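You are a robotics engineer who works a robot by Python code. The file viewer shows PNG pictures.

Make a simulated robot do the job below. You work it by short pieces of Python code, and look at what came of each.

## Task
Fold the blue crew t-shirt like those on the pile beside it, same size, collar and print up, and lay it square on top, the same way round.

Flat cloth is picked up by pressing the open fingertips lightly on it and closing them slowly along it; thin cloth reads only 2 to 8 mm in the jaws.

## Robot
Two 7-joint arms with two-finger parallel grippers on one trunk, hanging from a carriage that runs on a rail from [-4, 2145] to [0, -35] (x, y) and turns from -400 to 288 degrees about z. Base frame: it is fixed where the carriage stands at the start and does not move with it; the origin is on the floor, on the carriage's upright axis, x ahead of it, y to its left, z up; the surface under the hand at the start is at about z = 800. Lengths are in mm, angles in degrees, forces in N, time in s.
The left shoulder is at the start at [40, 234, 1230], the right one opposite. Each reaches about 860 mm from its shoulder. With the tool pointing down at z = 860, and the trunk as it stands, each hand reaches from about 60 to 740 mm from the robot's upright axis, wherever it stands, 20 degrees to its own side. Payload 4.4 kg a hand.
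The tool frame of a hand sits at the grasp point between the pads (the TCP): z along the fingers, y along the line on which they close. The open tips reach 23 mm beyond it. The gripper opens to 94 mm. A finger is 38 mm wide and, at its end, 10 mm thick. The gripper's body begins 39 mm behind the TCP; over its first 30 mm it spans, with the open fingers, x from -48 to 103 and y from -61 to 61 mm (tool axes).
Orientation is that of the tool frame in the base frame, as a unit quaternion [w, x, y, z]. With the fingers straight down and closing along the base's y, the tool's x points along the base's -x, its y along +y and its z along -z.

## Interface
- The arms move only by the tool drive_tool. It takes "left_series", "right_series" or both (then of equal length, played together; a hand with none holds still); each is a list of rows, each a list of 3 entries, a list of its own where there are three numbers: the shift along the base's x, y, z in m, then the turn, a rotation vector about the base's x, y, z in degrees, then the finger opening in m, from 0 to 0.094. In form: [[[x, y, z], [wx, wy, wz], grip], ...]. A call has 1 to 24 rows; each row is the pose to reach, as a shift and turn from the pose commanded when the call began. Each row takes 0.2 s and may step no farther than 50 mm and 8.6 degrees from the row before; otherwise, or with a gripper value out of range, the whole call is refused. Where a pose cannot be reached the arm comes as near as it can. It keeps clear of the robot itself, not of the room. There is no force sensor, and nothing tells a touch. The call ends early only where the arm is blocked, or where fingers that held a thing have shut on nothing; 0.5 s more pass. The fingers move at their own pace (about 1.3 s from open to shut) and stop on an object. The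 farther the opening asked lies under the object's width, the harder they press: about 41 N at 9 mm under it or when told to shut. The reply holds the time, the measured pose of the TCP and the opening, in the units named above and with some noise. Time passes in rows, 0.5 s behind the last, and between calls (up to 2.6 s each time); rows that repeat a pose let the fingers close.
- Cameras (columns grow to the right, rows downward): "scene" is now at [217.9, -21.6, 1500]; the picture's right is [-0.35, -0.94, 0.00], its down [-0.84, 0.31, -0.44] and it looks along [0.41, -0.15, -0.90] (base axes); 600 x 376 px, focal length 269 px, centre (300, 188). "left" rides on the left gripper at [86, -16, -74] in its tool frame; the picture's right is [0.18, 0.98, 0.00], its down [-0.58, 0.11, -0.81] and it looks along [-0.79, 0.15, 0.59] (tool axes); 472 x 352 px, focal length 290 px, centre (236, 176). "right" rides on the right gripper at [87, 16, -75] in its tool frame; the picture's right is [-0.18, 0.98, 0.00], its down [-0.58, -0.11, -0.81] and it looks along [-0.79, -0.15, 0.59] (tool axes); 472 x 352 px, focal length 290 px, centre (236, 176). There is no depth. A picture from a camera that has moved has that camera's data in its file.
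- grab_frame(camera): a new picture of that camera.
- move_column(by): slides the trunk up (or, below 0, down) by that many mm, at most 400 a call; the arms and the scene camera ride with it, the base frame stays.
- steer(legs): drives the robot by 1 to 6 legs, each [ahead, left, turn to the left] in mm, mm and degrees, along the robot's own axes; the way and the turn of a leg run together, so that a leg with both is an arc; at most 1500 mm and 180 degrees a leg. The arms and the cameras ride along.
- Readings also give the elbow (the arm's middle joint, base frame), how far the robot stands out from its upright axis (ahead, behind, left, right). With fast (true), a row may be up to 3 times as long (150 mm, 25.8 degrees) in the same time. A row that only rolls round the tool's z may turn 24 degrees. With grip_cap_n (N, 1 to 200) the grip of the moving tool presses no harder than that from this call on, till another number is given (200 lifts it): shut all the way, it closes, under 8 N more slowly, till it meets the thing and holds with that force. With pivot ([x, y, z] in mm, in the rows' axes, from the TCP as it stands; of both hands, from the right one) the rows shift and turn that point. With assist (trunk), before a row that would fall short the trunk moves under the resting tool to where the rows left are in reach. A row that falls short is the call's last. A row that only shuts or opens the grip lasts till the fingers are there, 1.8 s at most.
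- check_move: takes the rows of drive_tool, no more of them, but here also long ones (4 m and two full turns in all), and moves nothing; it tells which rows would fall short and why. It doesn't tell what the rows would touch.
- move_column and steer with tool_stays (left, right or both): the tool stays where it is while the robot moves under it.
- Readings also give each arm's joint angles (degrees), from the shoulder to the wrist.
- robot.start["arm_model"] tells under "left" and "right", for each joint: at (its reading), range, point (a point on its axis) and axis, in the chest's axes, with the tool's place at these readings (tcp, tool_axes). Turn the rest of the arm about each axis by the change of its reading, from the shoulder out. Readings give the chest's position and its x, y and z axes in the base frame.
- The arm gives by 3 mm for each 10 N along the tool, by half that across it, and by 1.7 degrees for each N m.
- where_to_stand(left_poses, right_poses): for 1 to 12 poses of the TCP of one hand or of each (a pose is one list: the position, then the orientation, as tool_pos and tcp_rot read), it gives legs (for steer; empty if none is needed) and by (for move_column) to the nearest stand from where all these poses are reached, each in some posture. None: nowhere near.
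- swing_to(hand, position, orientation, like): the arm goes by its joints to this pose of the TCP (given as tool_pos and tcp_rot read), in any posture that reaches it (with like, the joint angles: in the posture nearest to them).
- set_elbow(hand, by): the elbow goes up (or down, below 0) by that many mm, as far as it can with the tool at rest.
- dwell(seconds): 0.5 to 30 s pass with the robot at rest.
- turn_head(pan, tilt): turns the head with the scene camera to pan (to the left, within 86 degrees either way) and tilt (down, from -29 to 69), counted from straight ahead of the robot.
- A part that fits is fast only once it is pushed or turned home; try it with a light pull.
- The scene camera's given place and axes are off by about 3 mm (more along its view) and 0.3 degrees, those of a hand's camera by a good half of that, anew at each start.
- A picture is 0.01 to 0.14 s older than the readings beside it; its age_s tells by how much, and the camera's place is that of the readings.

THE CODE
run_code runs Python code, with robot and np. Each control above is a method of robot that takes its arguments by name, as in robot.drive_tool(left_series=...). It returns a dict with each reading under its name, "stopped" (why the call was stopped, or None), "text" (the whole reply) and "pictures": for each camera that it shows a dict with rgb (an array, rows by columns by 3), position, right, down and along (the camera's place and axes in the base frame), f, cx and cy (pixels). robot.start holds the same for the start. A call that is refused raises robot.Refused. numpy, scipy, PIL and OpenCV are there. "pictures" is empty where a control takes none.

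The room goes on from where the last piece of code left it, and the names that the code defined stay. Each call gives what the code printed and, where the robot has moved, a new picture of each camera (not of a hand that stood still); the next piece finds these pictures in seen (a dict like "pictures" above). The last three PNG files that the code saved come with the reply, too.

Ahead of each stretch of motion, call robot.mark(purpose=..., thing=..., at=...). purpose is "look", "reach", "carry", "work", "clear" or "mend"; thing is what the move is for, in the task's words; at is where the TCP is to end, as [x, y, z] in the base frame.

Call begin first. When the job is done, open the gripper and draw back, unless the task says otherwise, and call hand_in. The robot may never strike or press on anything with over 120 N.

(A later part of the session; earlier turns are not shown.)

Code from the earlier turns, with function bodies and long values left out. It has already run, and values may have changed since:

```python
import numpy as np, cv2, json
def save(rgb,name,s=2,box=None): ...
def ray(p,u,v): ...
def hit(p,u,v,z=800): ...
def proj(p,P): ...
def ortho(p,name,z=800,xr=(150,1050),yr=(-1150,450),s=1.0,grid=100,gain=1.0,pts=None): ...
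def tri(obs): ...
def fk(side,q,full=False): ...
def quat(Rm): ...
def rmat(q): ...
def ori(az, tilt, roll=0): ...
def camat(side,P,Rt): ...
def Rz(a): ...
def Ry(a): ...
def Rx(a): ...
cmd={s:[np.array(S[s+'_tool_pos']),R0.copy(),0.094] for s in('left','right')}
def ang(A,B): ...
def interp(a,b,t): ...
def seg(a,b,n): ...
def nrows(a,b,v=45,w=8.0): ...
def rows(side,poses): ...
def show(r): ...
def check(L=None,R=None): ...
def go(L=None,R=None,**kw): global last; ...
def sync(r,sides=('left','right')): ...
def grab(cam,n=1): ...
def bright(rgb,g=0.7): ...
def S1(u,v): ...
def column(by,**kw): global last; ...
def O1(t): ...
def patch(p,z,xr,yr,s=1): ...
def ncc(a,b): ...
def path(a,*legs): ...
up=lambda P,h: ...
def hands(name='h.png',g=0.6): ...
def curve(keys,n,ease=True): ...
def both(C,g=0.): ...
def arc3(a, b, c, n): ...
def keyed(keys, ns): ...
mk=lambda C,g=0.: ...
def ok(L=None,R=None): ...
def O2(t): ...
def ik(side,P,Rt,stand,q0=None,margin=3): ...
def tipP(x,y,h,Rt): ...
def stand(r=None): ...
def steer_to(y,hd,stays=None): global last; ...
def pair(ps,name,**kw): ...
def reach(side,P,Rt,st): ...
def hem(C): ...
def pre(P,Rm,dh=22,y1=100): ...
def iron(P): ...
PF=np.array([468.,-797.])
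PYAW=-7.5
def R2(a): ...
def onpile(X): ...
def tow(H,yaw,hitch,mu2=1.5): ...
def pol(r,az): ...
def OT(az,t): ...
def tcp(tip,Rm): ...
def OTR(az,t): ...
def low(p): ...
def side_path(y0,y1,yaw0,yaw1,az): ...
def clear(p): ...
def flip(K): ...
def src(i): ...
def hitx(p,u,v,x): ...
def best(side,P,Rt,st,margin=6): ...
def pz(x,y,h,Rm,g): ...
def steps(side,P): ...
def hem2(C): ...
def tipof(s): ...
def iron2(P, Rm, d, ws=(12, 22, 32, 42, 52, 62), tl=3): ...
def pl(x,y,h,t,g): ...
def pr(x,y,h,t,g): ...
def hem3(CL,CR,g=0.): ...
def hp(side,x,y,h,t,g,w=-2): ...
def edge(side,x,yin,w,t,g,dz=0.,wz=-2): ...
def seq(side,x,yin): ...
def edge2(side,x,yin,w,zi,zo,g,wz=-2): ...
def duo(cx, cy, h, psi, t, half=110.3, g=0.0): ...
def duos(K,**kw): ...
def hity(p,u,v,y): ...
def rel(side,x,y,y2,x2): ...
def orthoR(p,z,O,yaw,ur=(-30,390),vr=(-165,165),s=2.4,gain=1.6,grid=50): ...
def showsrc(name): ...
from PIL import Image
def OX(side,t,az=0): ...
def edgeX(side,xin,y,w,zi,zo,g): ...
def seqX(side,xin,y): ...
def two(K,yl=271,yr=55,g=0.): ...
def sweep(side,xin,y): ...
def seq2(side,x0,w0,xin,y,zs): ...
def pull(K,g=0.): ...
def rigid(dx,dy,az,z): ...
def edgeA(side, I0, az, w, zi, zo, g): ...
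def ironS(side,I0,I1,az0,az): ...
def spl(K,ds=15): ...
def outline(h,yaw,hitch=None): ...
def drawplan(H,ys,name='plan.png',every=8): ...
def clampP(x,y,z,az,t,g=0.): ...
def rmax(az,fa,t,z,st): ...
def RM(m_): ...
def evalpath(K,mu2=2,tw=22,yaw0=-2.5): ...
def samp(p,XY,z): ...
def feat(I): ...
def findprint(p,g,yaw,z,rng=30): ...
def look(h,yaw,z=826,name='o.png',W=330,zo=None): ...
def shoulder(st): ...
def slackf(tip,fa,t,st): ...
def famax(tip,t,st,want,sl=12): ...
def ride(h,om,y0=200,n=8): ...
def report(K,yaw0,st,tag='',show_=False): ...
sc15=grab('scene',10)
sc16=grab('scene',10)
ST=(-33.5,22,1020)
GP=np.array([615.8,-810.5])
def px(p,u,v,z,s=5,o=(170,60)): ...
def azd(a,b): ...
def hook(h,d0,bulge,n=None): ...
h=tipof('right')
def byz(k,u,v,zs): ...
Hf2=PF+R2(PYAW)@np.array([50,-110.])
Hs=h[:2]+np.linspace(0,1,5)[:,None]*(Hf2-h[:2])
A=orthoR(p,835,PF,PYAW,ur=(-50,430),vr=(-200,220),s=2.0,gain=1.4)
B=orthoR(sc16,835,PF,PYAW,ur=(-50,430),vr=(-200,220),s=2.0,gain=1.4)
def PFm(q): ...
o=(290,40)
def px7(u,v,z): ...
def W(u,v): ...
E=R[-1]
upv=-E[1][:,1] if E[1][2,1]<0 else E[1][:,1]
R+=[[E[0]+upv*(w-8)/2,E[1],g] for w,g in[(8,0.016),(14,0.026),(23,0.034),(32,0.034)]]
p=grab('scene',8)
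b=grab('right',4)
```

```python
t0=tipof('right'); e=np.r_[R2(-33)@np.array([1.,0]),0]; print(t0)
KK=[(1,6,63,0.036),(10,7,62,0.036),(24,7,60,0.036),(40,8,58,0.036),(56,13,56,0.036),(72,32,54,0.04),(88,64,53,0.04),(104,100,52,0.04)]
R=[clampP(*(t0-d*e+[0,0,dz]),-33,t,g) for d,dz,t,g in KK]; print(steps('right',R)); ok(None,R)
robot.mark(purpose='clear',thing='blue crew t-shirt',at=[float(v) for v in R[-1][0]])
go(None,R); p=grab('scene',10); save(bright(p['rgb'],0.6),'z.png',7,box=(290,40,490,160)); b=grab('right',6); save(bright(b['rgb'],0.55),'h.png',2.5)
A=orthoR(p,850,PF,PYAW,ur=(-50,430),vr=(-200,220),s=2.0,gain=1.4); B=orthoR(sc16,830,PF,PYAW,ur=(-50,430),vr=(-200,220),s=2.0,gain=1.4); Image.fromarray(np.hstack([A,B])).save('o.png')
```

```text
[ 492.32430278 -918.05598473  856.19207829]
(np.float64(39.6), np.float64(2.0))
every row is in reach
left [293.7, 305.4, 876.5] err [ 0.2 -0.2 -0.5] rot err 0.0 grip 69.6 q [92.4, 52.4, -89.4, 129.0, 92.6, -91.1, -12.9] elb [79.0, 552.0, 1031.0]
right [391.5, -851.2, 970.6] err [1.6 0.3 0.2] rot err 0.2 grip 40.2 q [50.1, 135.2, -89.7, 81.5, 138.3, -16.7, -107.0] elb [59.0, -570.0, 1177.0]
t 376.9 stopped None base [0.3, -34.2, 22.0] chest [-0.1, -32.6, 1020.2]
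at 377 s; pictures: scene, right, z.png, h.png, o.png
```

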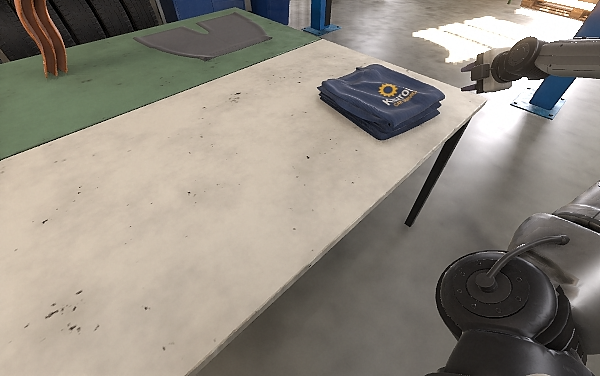

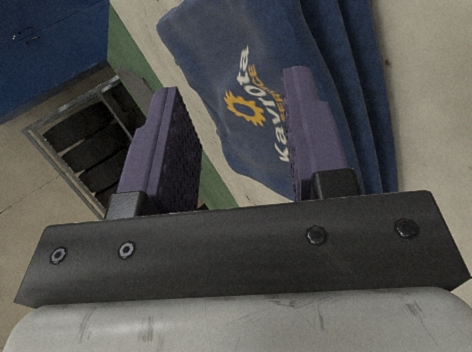

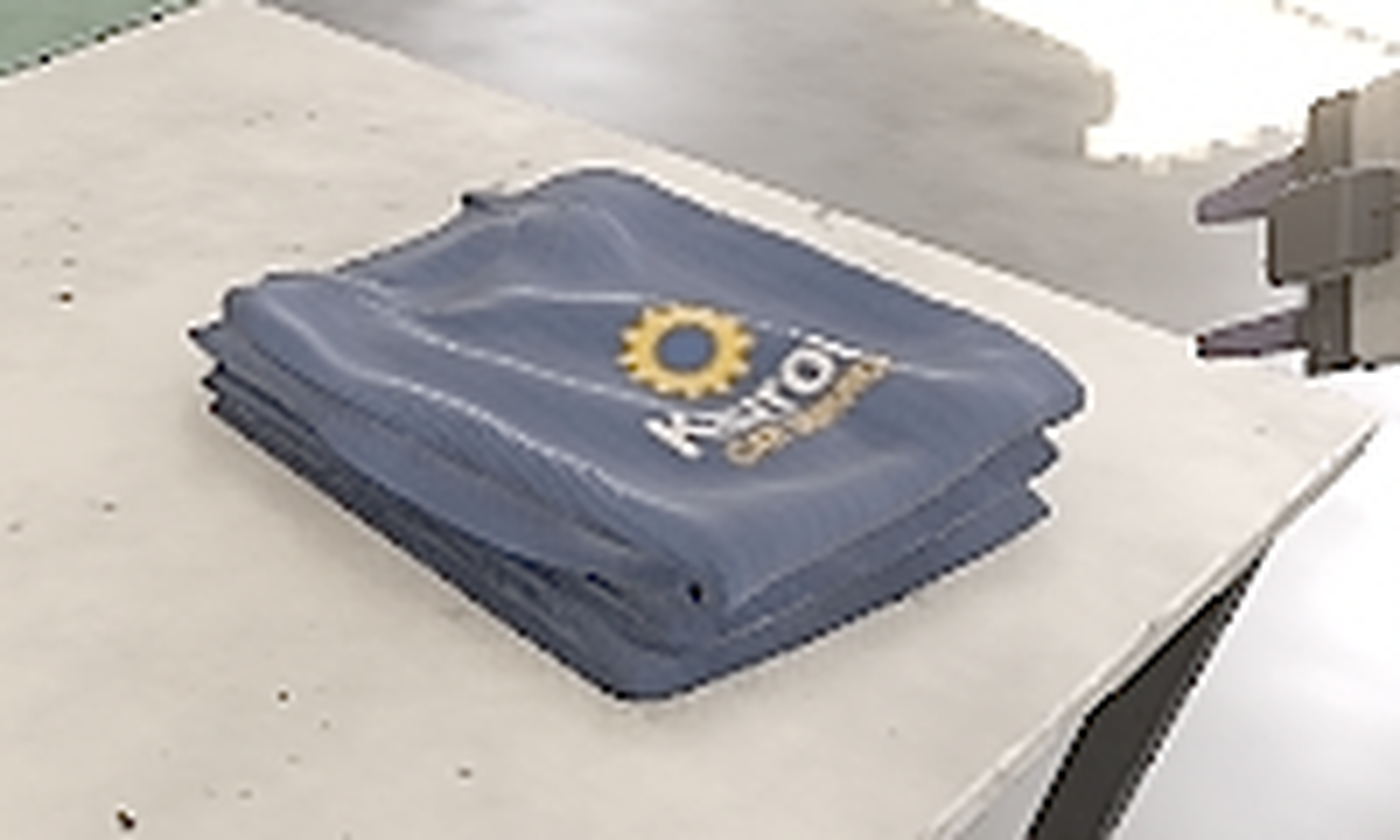

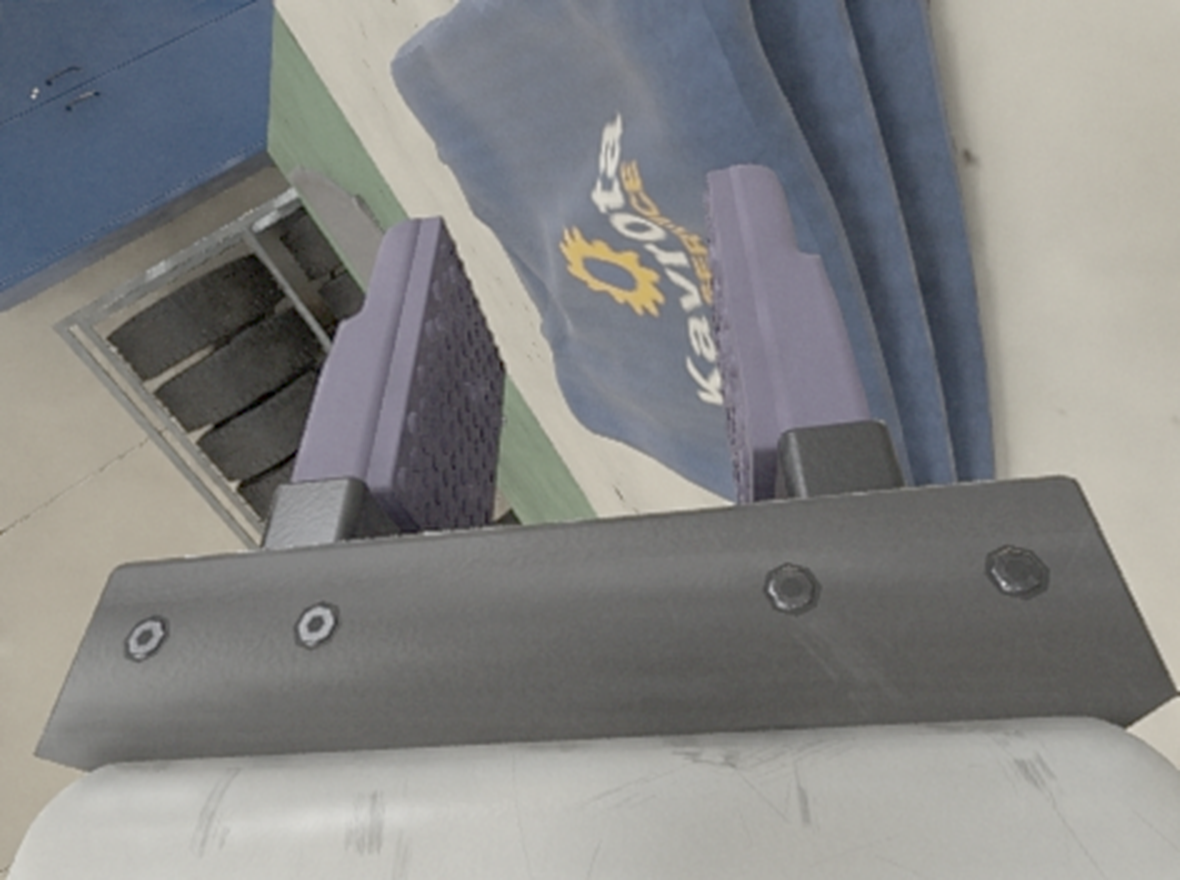

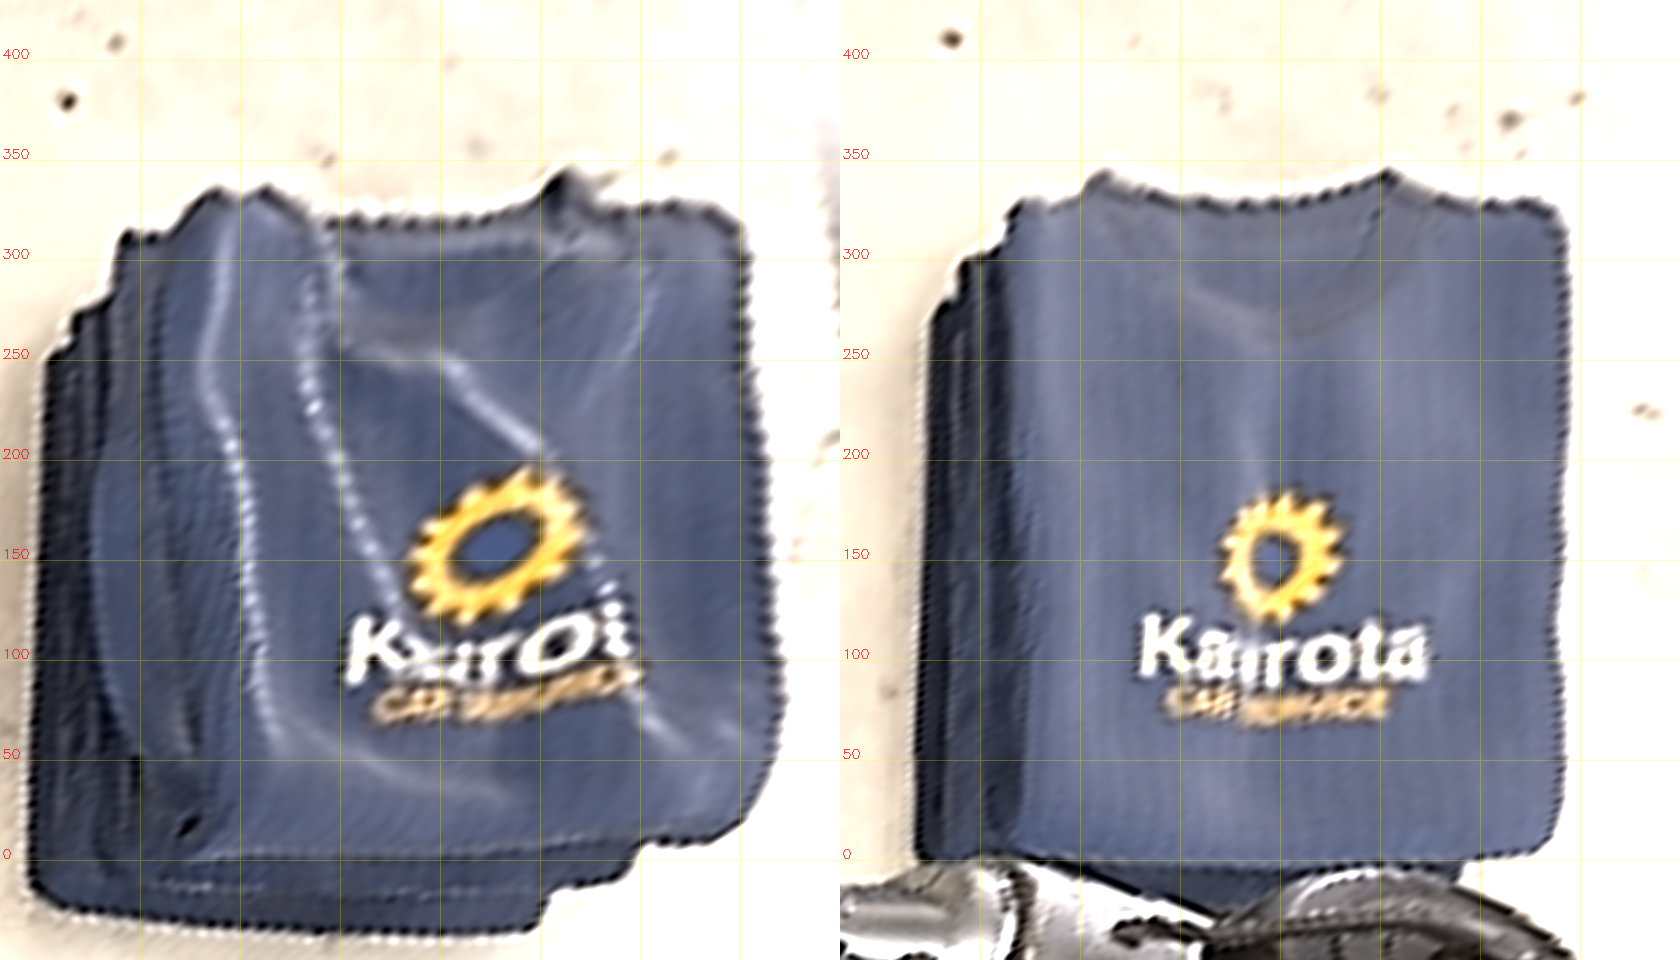

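```python
p=grab('scene',14); b=grab('right',10)
save(bright(b['rgb'],0.5),'h.png',5,box=(140,0,400,215)); save(bright(p['rgb'],0.55),'z.png',10,box=(310,55,455,148))
S=lambda u,v:(u/7+290,v/7+40); Hh_=lambda u,v:(u/2.5,v/2.5)
for nm,a_,b_ in[('gear',(686,349),(614,275)),('K bottom-left',(692,458),(722,402)),('FR',(600,168),(392,66)),('collarL',(268,274),(542,325)),('collarR',(463,200),(437,155))]:
    q,res=tri([(p,*S(*a_)),(b,*Hh_(*b_))]); print(nm,PFm(q),res)
print('pile gear',PFm(np.r_[GP,833]))
print(PFm(b['position']))
```

```text
gear [140.  -3. 863.] [array([0. , 0.5]), array([-1.3,  0.3])]
K bottom-left [ 83.  57. 861.] [array([-0.2, -1.4]), array([ 3.8, -0.8])]
FR [ 310. -129.  857.] [array([-0.1,  0.4]), array([-0.9,  0.2])]
collarL [353.  72. 839.] [array([-0. ,  0.3]), array([-0.5,  0.1])]
collarR [353. -70. 843.] [array([ 0.1, -0.6]), array([ 1.1, -0.3])]
pile gear [148.   6. 833.]
[-169. -112. 1003.]
at 377 s; pictures: h.png, z.png
```

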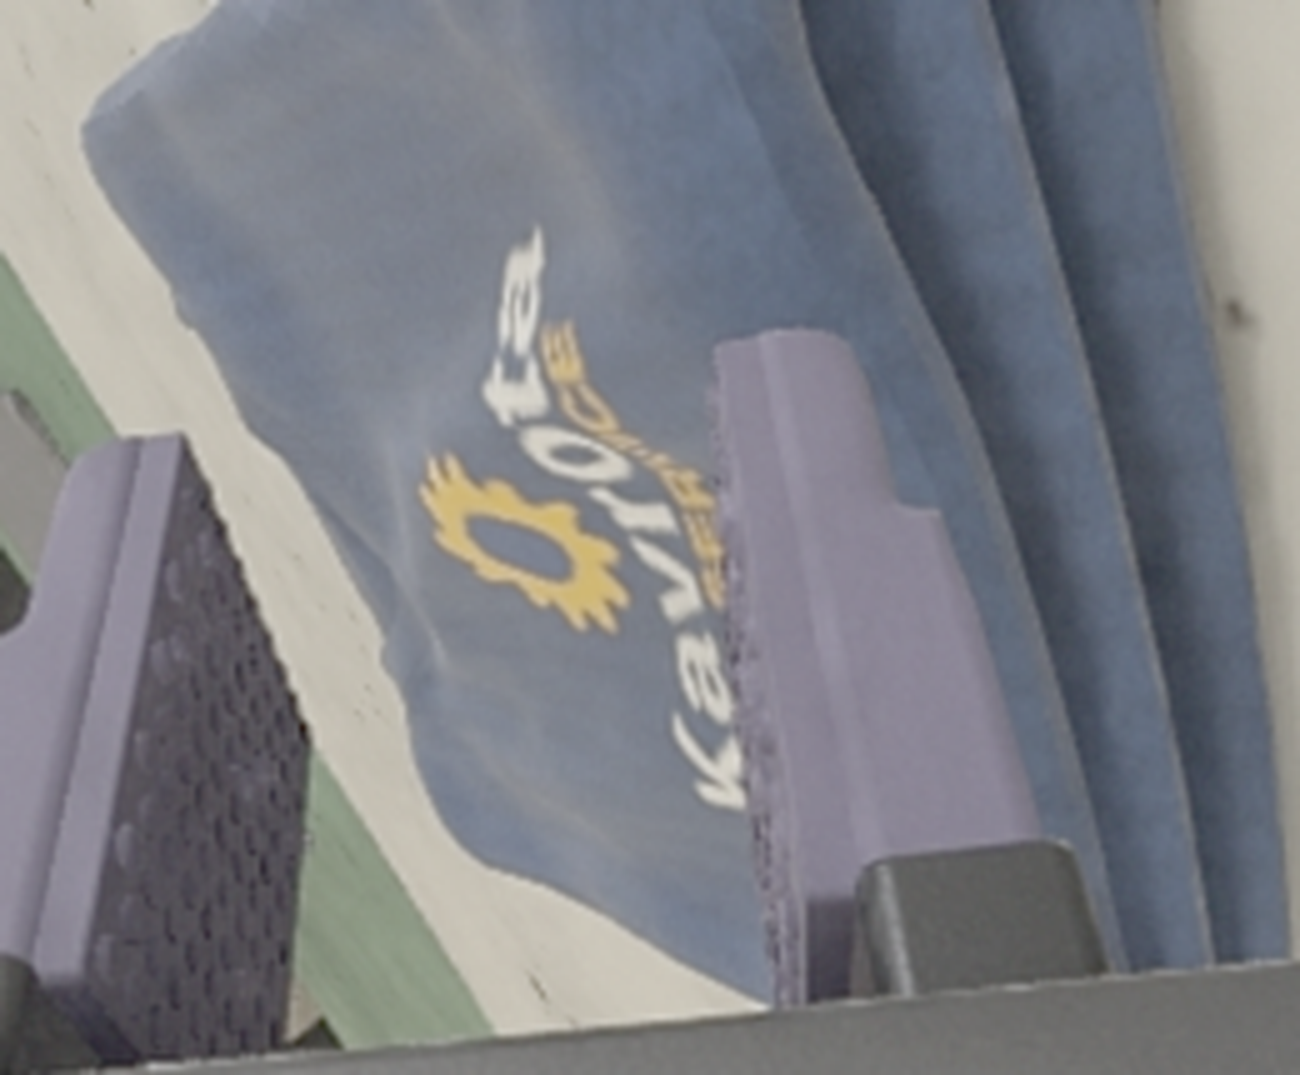

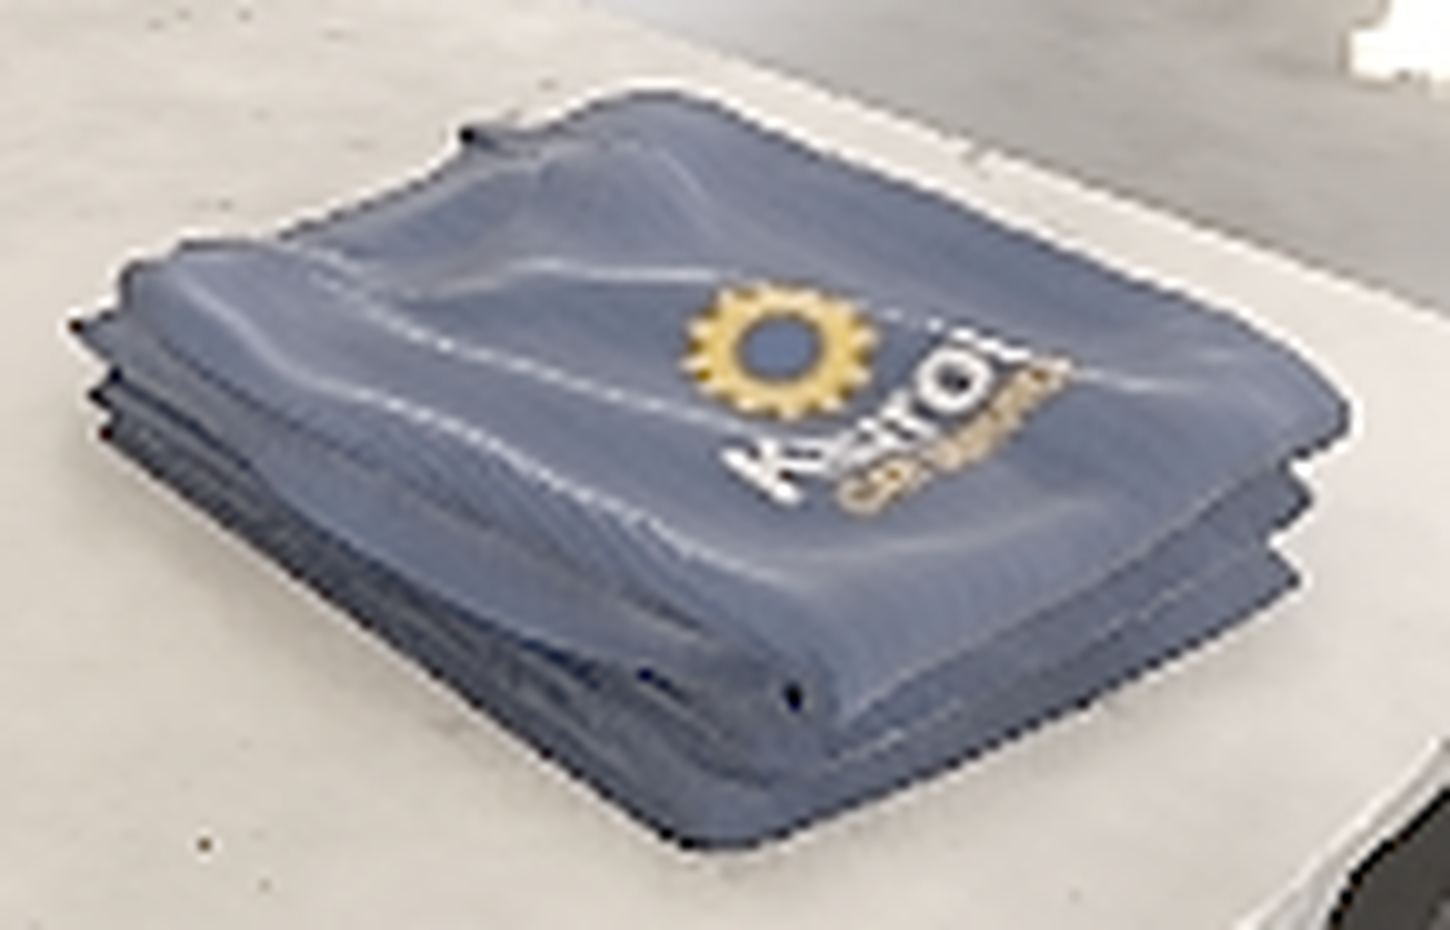

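```python
S=lambda u,v:(u/10+310,v/10+55); Hh_=lambda u,v:(u/5+140,v/5)
for nm,a_,b_ in[('gear',(780,350),(522,548)),('o',(957,378),(575,457)),('t top',(985,335),(490,395)),('E end',(1070,362),(560,325)),('v',(870,435),(690,595)),('K top-left',(725,455),(700,795))]:
    q,res=tri([(p,*S(*a_)),(b,*Hh_(*b_))]); print(nm,PFm(q),[np.abs(r).max() for r in res])
def s10(u,v,z): return PFm(hit(p,*S(u,v),z))
for nm,uv,zs in[('NL bottom',(838,735),(833,838)),('fold mid bottom',(1080,590),(835,840)),('NR',(1345,430),(840,848)),('left mid low',(400,565),(833,840)),('FL hem',(72,325),(830,836)),('right edge mid',(1000,235),(855,865)),('pile NL',(705,850),(802,)),('pile NR low',(1300,580),(806,))]:
    print(nm,[s10(*uv,z) for z in zs])
for uv in[(800,30),(870,200),(980,440),(1105,900)]: print('my fold',[PFm(hit(b,*Hh_(*uv),z)) for z in(838,845)])
for uv in[(995,20),(1090,440),(1205,900)]: print('pile fold',[PFm(hit(b,*Hh_(*uv),z)) for z in(820,825)])
```

```text
gear [140.  -4. 863.] [np.float64(0.2), np.float64(0.6)]
o [ 90. -31. 867.] [np.float64(0.2), np.float64(0.5)]
t top [ 96. -49. 874.] [np.float64(0.1), np.float64(0.3)]
E end [ 69. -60. 871.] [np.float64(0.5), np.float64(1.7)]
v [ 90.   8. 857.] [np.float64(0.8), np.float64(2.4)]
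K top-left [106.  61. 863.] [np.float64(0.0), np.float64(0.1)]
NL bottom [array([ 10., 108., 833.]), array([  6., 115., 838.])]
fold mid bottom [array([ 14., -11., 835.]), array([ 10.,  -3., 840.])]
NR [array([  18., -155.,  840.]), array([  12., -140.,  848.])]
left mid low [array([154., 150., 833.]), array([147., 158., 840.])]
FL hem [array([343., 133., 830.]), array([334., 140., 836.])]
right edge mid [array([ 159., -146.,  855.]), array([ 148., -127.,  865.])]
pile NL [array([ 19., 146., 802.])]
pile NR low [array([  -3., -121.,  806.])]
my fold [array([ 24., -86., 838.]), array([ 16., -87., 845.])]
my fold [array([ 21., -60., 838.]), array([ 13., -62., 845.])]
my fold [array([ 12., -19., 838.]), array([  5., -23., 845.])]
my fold [array([ 15.,  81., 838.]), array([  7.,  72., 845.])]
pile fold [array([  6., -76., 820.]), array([  1., -77., 825.])]
pile fold [array([  8.,  -9., 820.]), array([  3., -12., 825.])]
pile fold [array([  8.,  92., 820.]), array([  3.,  87., 825.])]
at 377 s; pictures: none, as the robot has not moved
```

```python
print([s10(u,v,z) for u,v,z in[(1190,390,866),(1050,360,872),(940,325,874),(730,275,872),(530,265,868),(400,295,860)]])
def pat(u,v,zl,t=33,az=None):
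    q=W(u,v); az=az if az is not None else np.degrees(np.arctan2(q[1]+35,q[0]))+3
    return clampP(*q,zl+10*np.sin(np.radians(t)),az,t,0.)
A=pat(88,-52,905); R=seg(cmd['right'],up(A[0],30) is None or [up(A[0],22),A[1],0.],7)
for q,g in zip(R,[0.03,0.015,0,0,0,0,0]): q[2]=g
R+=[pat(88,-52,z) for z in(895,870,857,851,851,872,892)]
print(steps('right',R)); check(None,R+[pat(150,-18,892),pat(150,-18,851),pat(150,-18,892),pat(205,25,892),pat(205,25,851)]); print([round(slackf(np.r_[W(u,v),856],-52,33,ST)) for u,v in[(88,-52),(150,-18),(205,25)]])
```

```text
[array([ 42., -87., 866.]), array([ 75., -56., 872.]), array([109., -42., 874.]), array([176., -16., 872.]), array([226.,  27., 868.]), array([248.,  66., 860.])]
(np.float64(32.0), np.float64(4.0))
every row is in reach
[46, 27, 13]
at 377 s; pictures: scene
```

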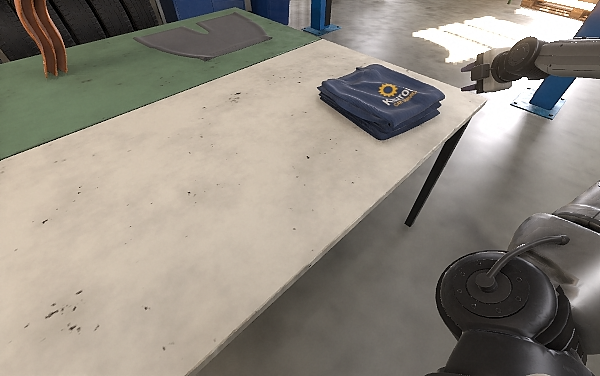

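```python
robot.mark(purpose='work',thing='blue crew t-shirt',at=[float(v) for v in pat(88,-52,851)[0]])
go(None,R[:-2]); b1=grab('right',4)
go(None,[pat(88,-52,z) for z in(872,897)]+[pat(122,-36,905)])
b2=grab('right',4); p2=grab('scene',10)
Image.fromarray(np.hstack([bright(b1['rgb'],0.55),bright(b2['rgb'],0.55)])).resize((1888,704),Image.LANCZOS).save('h.png'); save(bright(p2['rgb'],0.55),'z.png',10,box=(310,55,455,148))
```

```text
left [293.9, 305.4, 876.5] err [ 0.4 -0.2 -0.5] rot err 0.0 grip 69.6 q [92.3, 52.5, -89.4, 129.0, 92.5, -91.0, -12.9] elb [79.0, 552.0, 1031.0]
right [542.5, -850.3, 876.3] err [ 1.5 -0.3  0.6] rot err 0.2 grip 0.0 q [0.8, 110.6, -60.5, 52.5, 137.1, -32.8, -70.8] elb [273.0, -563.0, 1127.0]
t 379.5 stopped None base [0.3, -34.2, 22.0] chest [0.0, -32.6, 1020.6]
left [293.0, 305.3, 876.3] err [-0.5 -0.3 -0.7] rot err 0.0 grip 69.6 q [92.3, 52.4, -89.4, 129.0, 92.5, -91.0, -12.9] elb [79.0, 552.0, 1032.0]
right [577.2, -839.5, 929.3] err [ 0.8 -0.7 -0.4] rot err 0.0 grip 0.0 q [-5.7, 111.7, -48.3, 46.1, 136.2, -41.0, -73.0] elb [289.0, -553.0, 1135.0]
t 380.7 stopped None base [0.3, -34.2, 22.0] chest [-0.9, -32.7, 1021.2]
at 381 s; pictures: scene, right, h.png, z.png
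```

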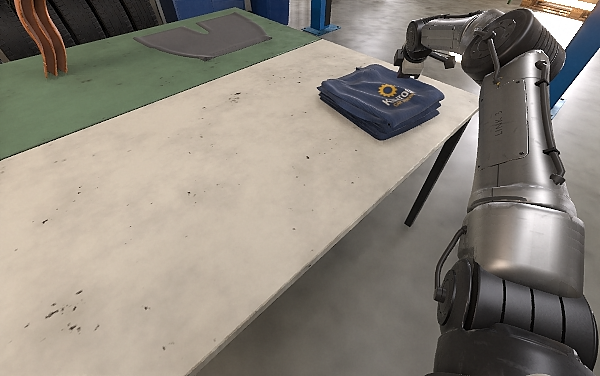

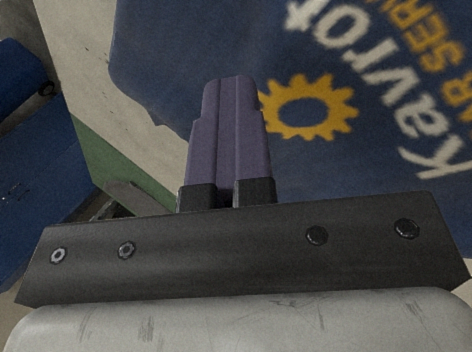

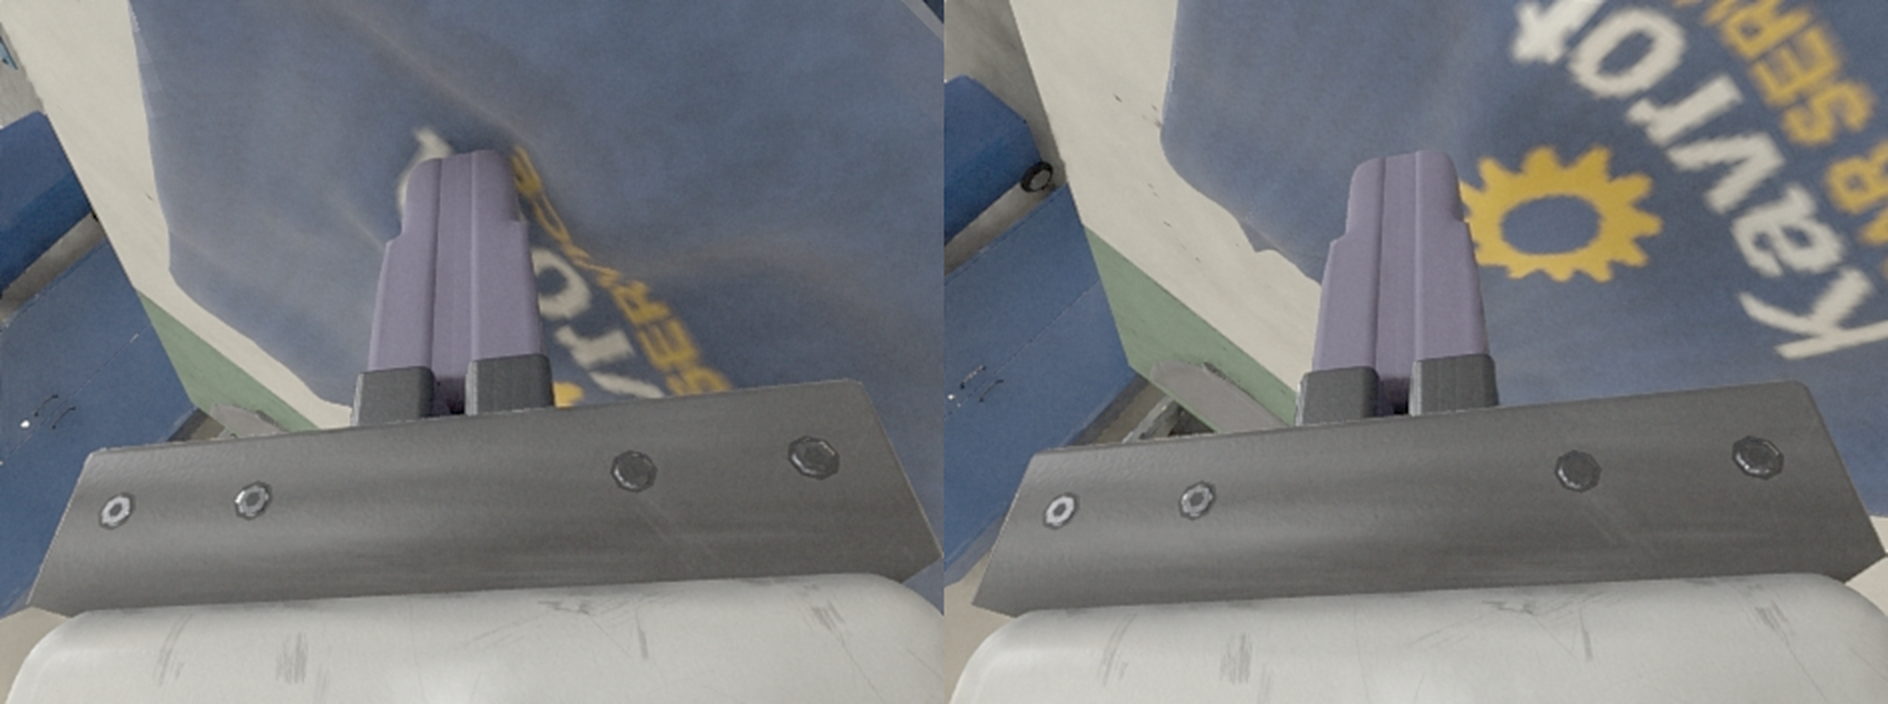

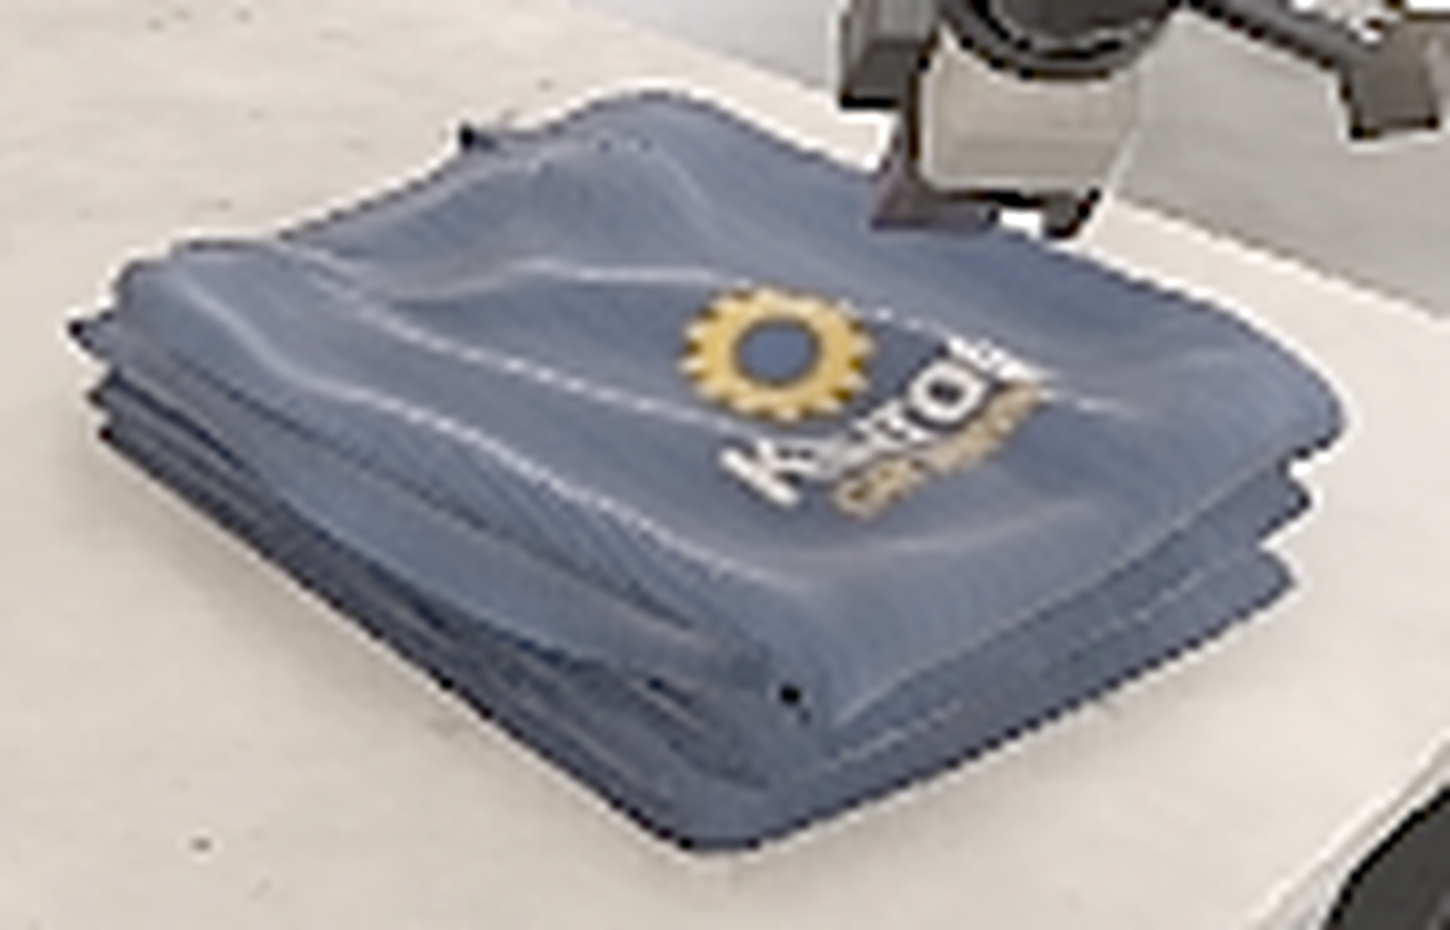

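```python
print([[s10(u,v,z) for z in(860,868)] for u,v in[(280,365),(440,420),(620,515),(790,580),(1020,520)]])
R=[pat(152,-26,885),pat(156,-24,860),pat(156,-24,849.5),pat(156,-24,849.5),pat(158,-23,875),pat(185,-2,892),pat(212,16,880),pat(215,18,858),pat(215,18,849),pat(215,18,849),pat(214,18,872),pat(205,22,905)]
print(steps('right',R)); ok(None,R)
robot.mark(purpose='work',thing='blue crew t-shirt',at=[float(v) for v in pat(215,18,849)[0]])
go(None,R); b2=grab('right',6); p2=grab('scene',12); save(bright(b2['rgb'],0.55),'h.png',2.5); save(bright(p2['rgb'],0.55),'z.png',10,box=(310,55,455,148))
```

```text
[[array([237., 131., 860.]), array([226., 142., 868.])], [array([179., 113., 860.]), array([170., 124., 868.])], [array([105., 108., 860.]), array([ 97., 119., 868.])], [array([ 50.,  94., 860.]), array([ 42., 105., 868.])], [array([ 30.,  11., 860.]), array([ 23.,  24., 868.])]]
(np.float64(37.8), np.float64(1.9))
every row is in reach
left [293.9, 305.7, 876.6] err [ 0.4  0.1 -0.4] rot err 0.0 grip 69.6 q [92.4, 52.5, -89.4, 129.0, 92.6, -91.0, -12.9] elb [79.0, 552.0, 1031.0]
right [666.9, -792.9, 929.2] err [ 1.5  0.1 -0.5] rot err 0.0 grip 0.0 q [-39.1, 107.2, 0.1, 31.2, 122.9, -50.4, -74.2] elb [346.0, -531.0, 1087.0]
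t 383.7 stopped None base [0.3, -34.2, 22.0] chest [0.1, -32.3, 1020.4]
at 384 s; pictures: scene, right, h.png, z.png
```

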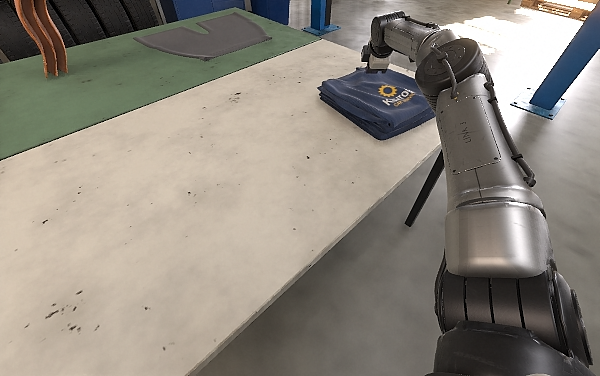

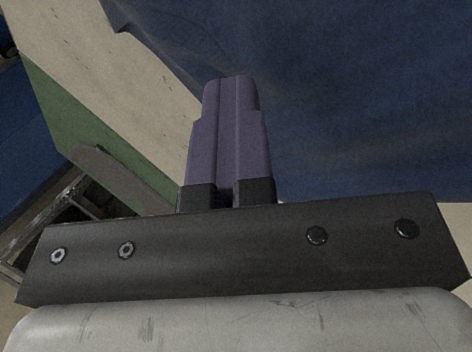

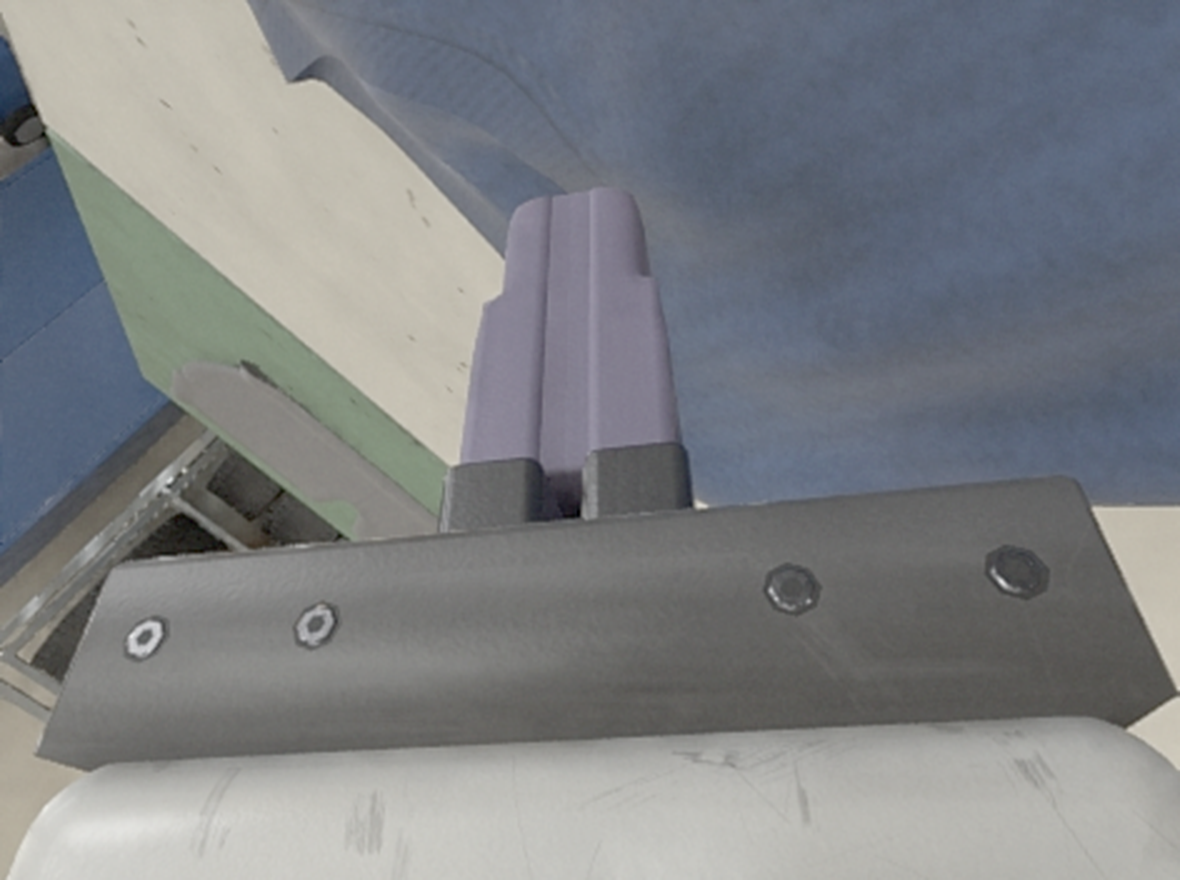

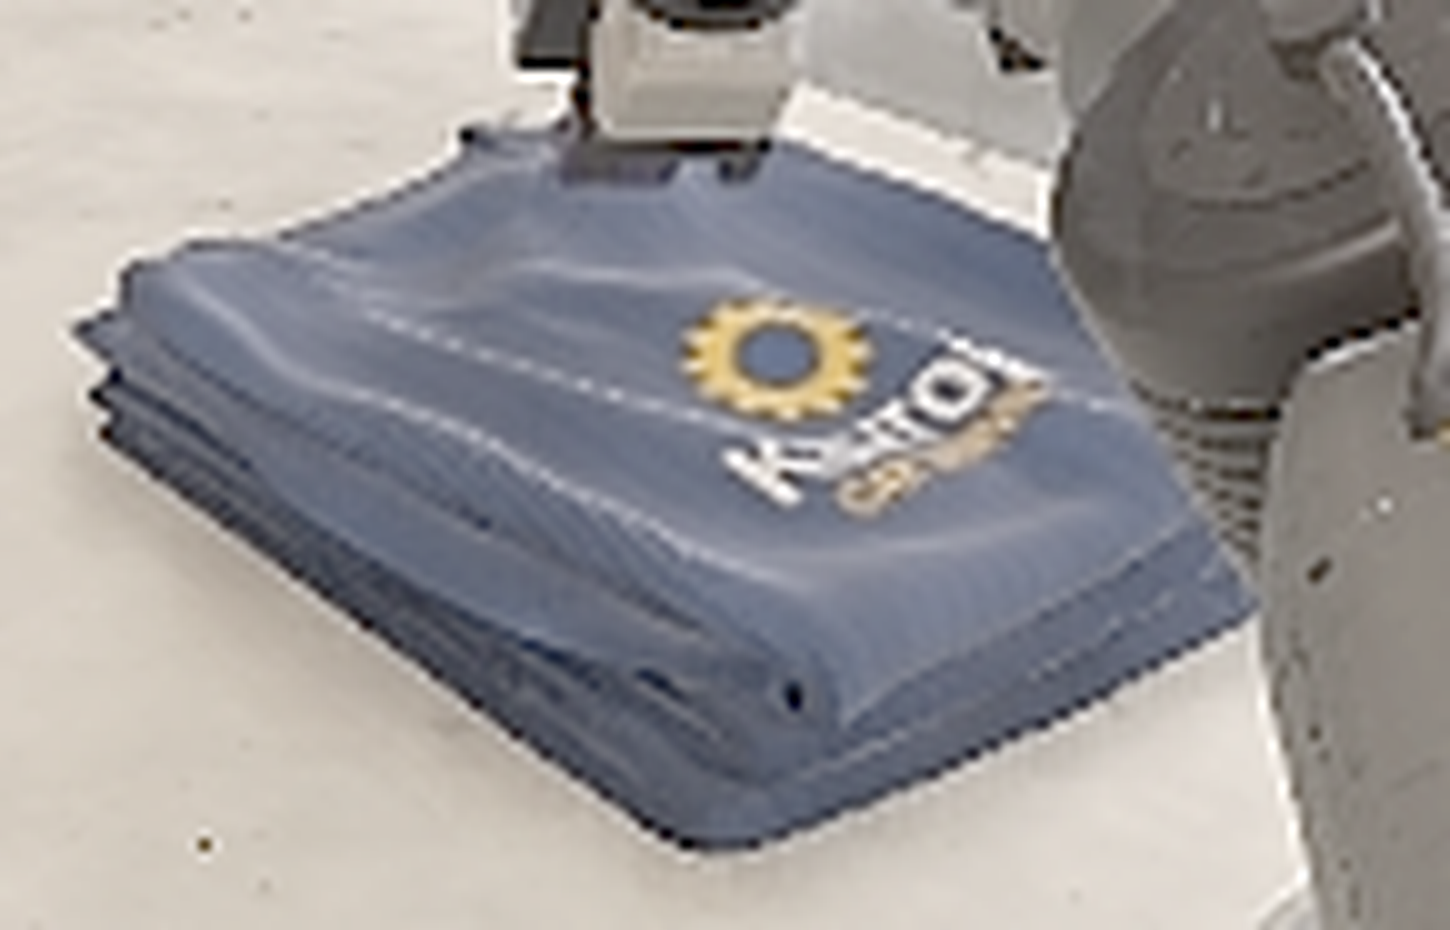

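```python
t0=tipof('right'); z_=cmd['right'][1][:,2]; az0=np.degrees(np.arctan2(z_[1],z_[0]))
K=keyed([(t0[0],t0[1],t0[2],az0,33),(590,-830,985,-48,32),(420,-870,1060,-50,32)],[3,5])
R=[clampP(*k,g) for k,g in zip(K,[0.02,0.04,0.06,0.08,0.09,0.09,0.09,0.09])]; print(steps('right',R)); ok(None,R)
robot.mark(purpose='clear',thing='blue crew t-shirt',at=[float(v) for v in R[-1][0]])
go(None,R); b=grab('right',8); p=grab('scene',14); save(bright(b['rgb'],0.55),'h.png',3); save(bright(p['rgb'],0.55),'z.png',10,box=(310,55,455,148))
A=orthoR(b,855,PF,PYAW,ur=(-50,400),vr=(-190,200),s=2.0,gain=1.9); B=orthoR(sc15,830,PF,PYAW,ur=(-50,400),vr=(-190,200),s=2.0,gain=1.3); Image.fromarray(np.hstack([A,B])).save('o.png')
```

```text
(np.float64(39.5), np.float64(1.0))
every row is in reach
left [293.6, 305.6, 876.7] err [ 0.1  0.  -0.3] rot err 0.2 grip 69.6 q [92.4, 52.5, -89.4, 129.0, 92.6, -91.1, -12.9] elb [79.0, 552.0, 1031.0]
right [413.0, -860.5, 1078.9] err [ 0.8  0.2 -0.6] rot err 0.3 grip 89.8 q [34.0, 130.8, -67.4, 60.4, 125.5, -55.4, -80.6] elb [132.0, -558.0, 1212.0]
t 385.9 stopped None base [0.3, -34.2, 22.0] chest [-0.2, -32.5, 1020.3]
at 386 s; pictures: scene, right, h.png, z.png, o.png
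```

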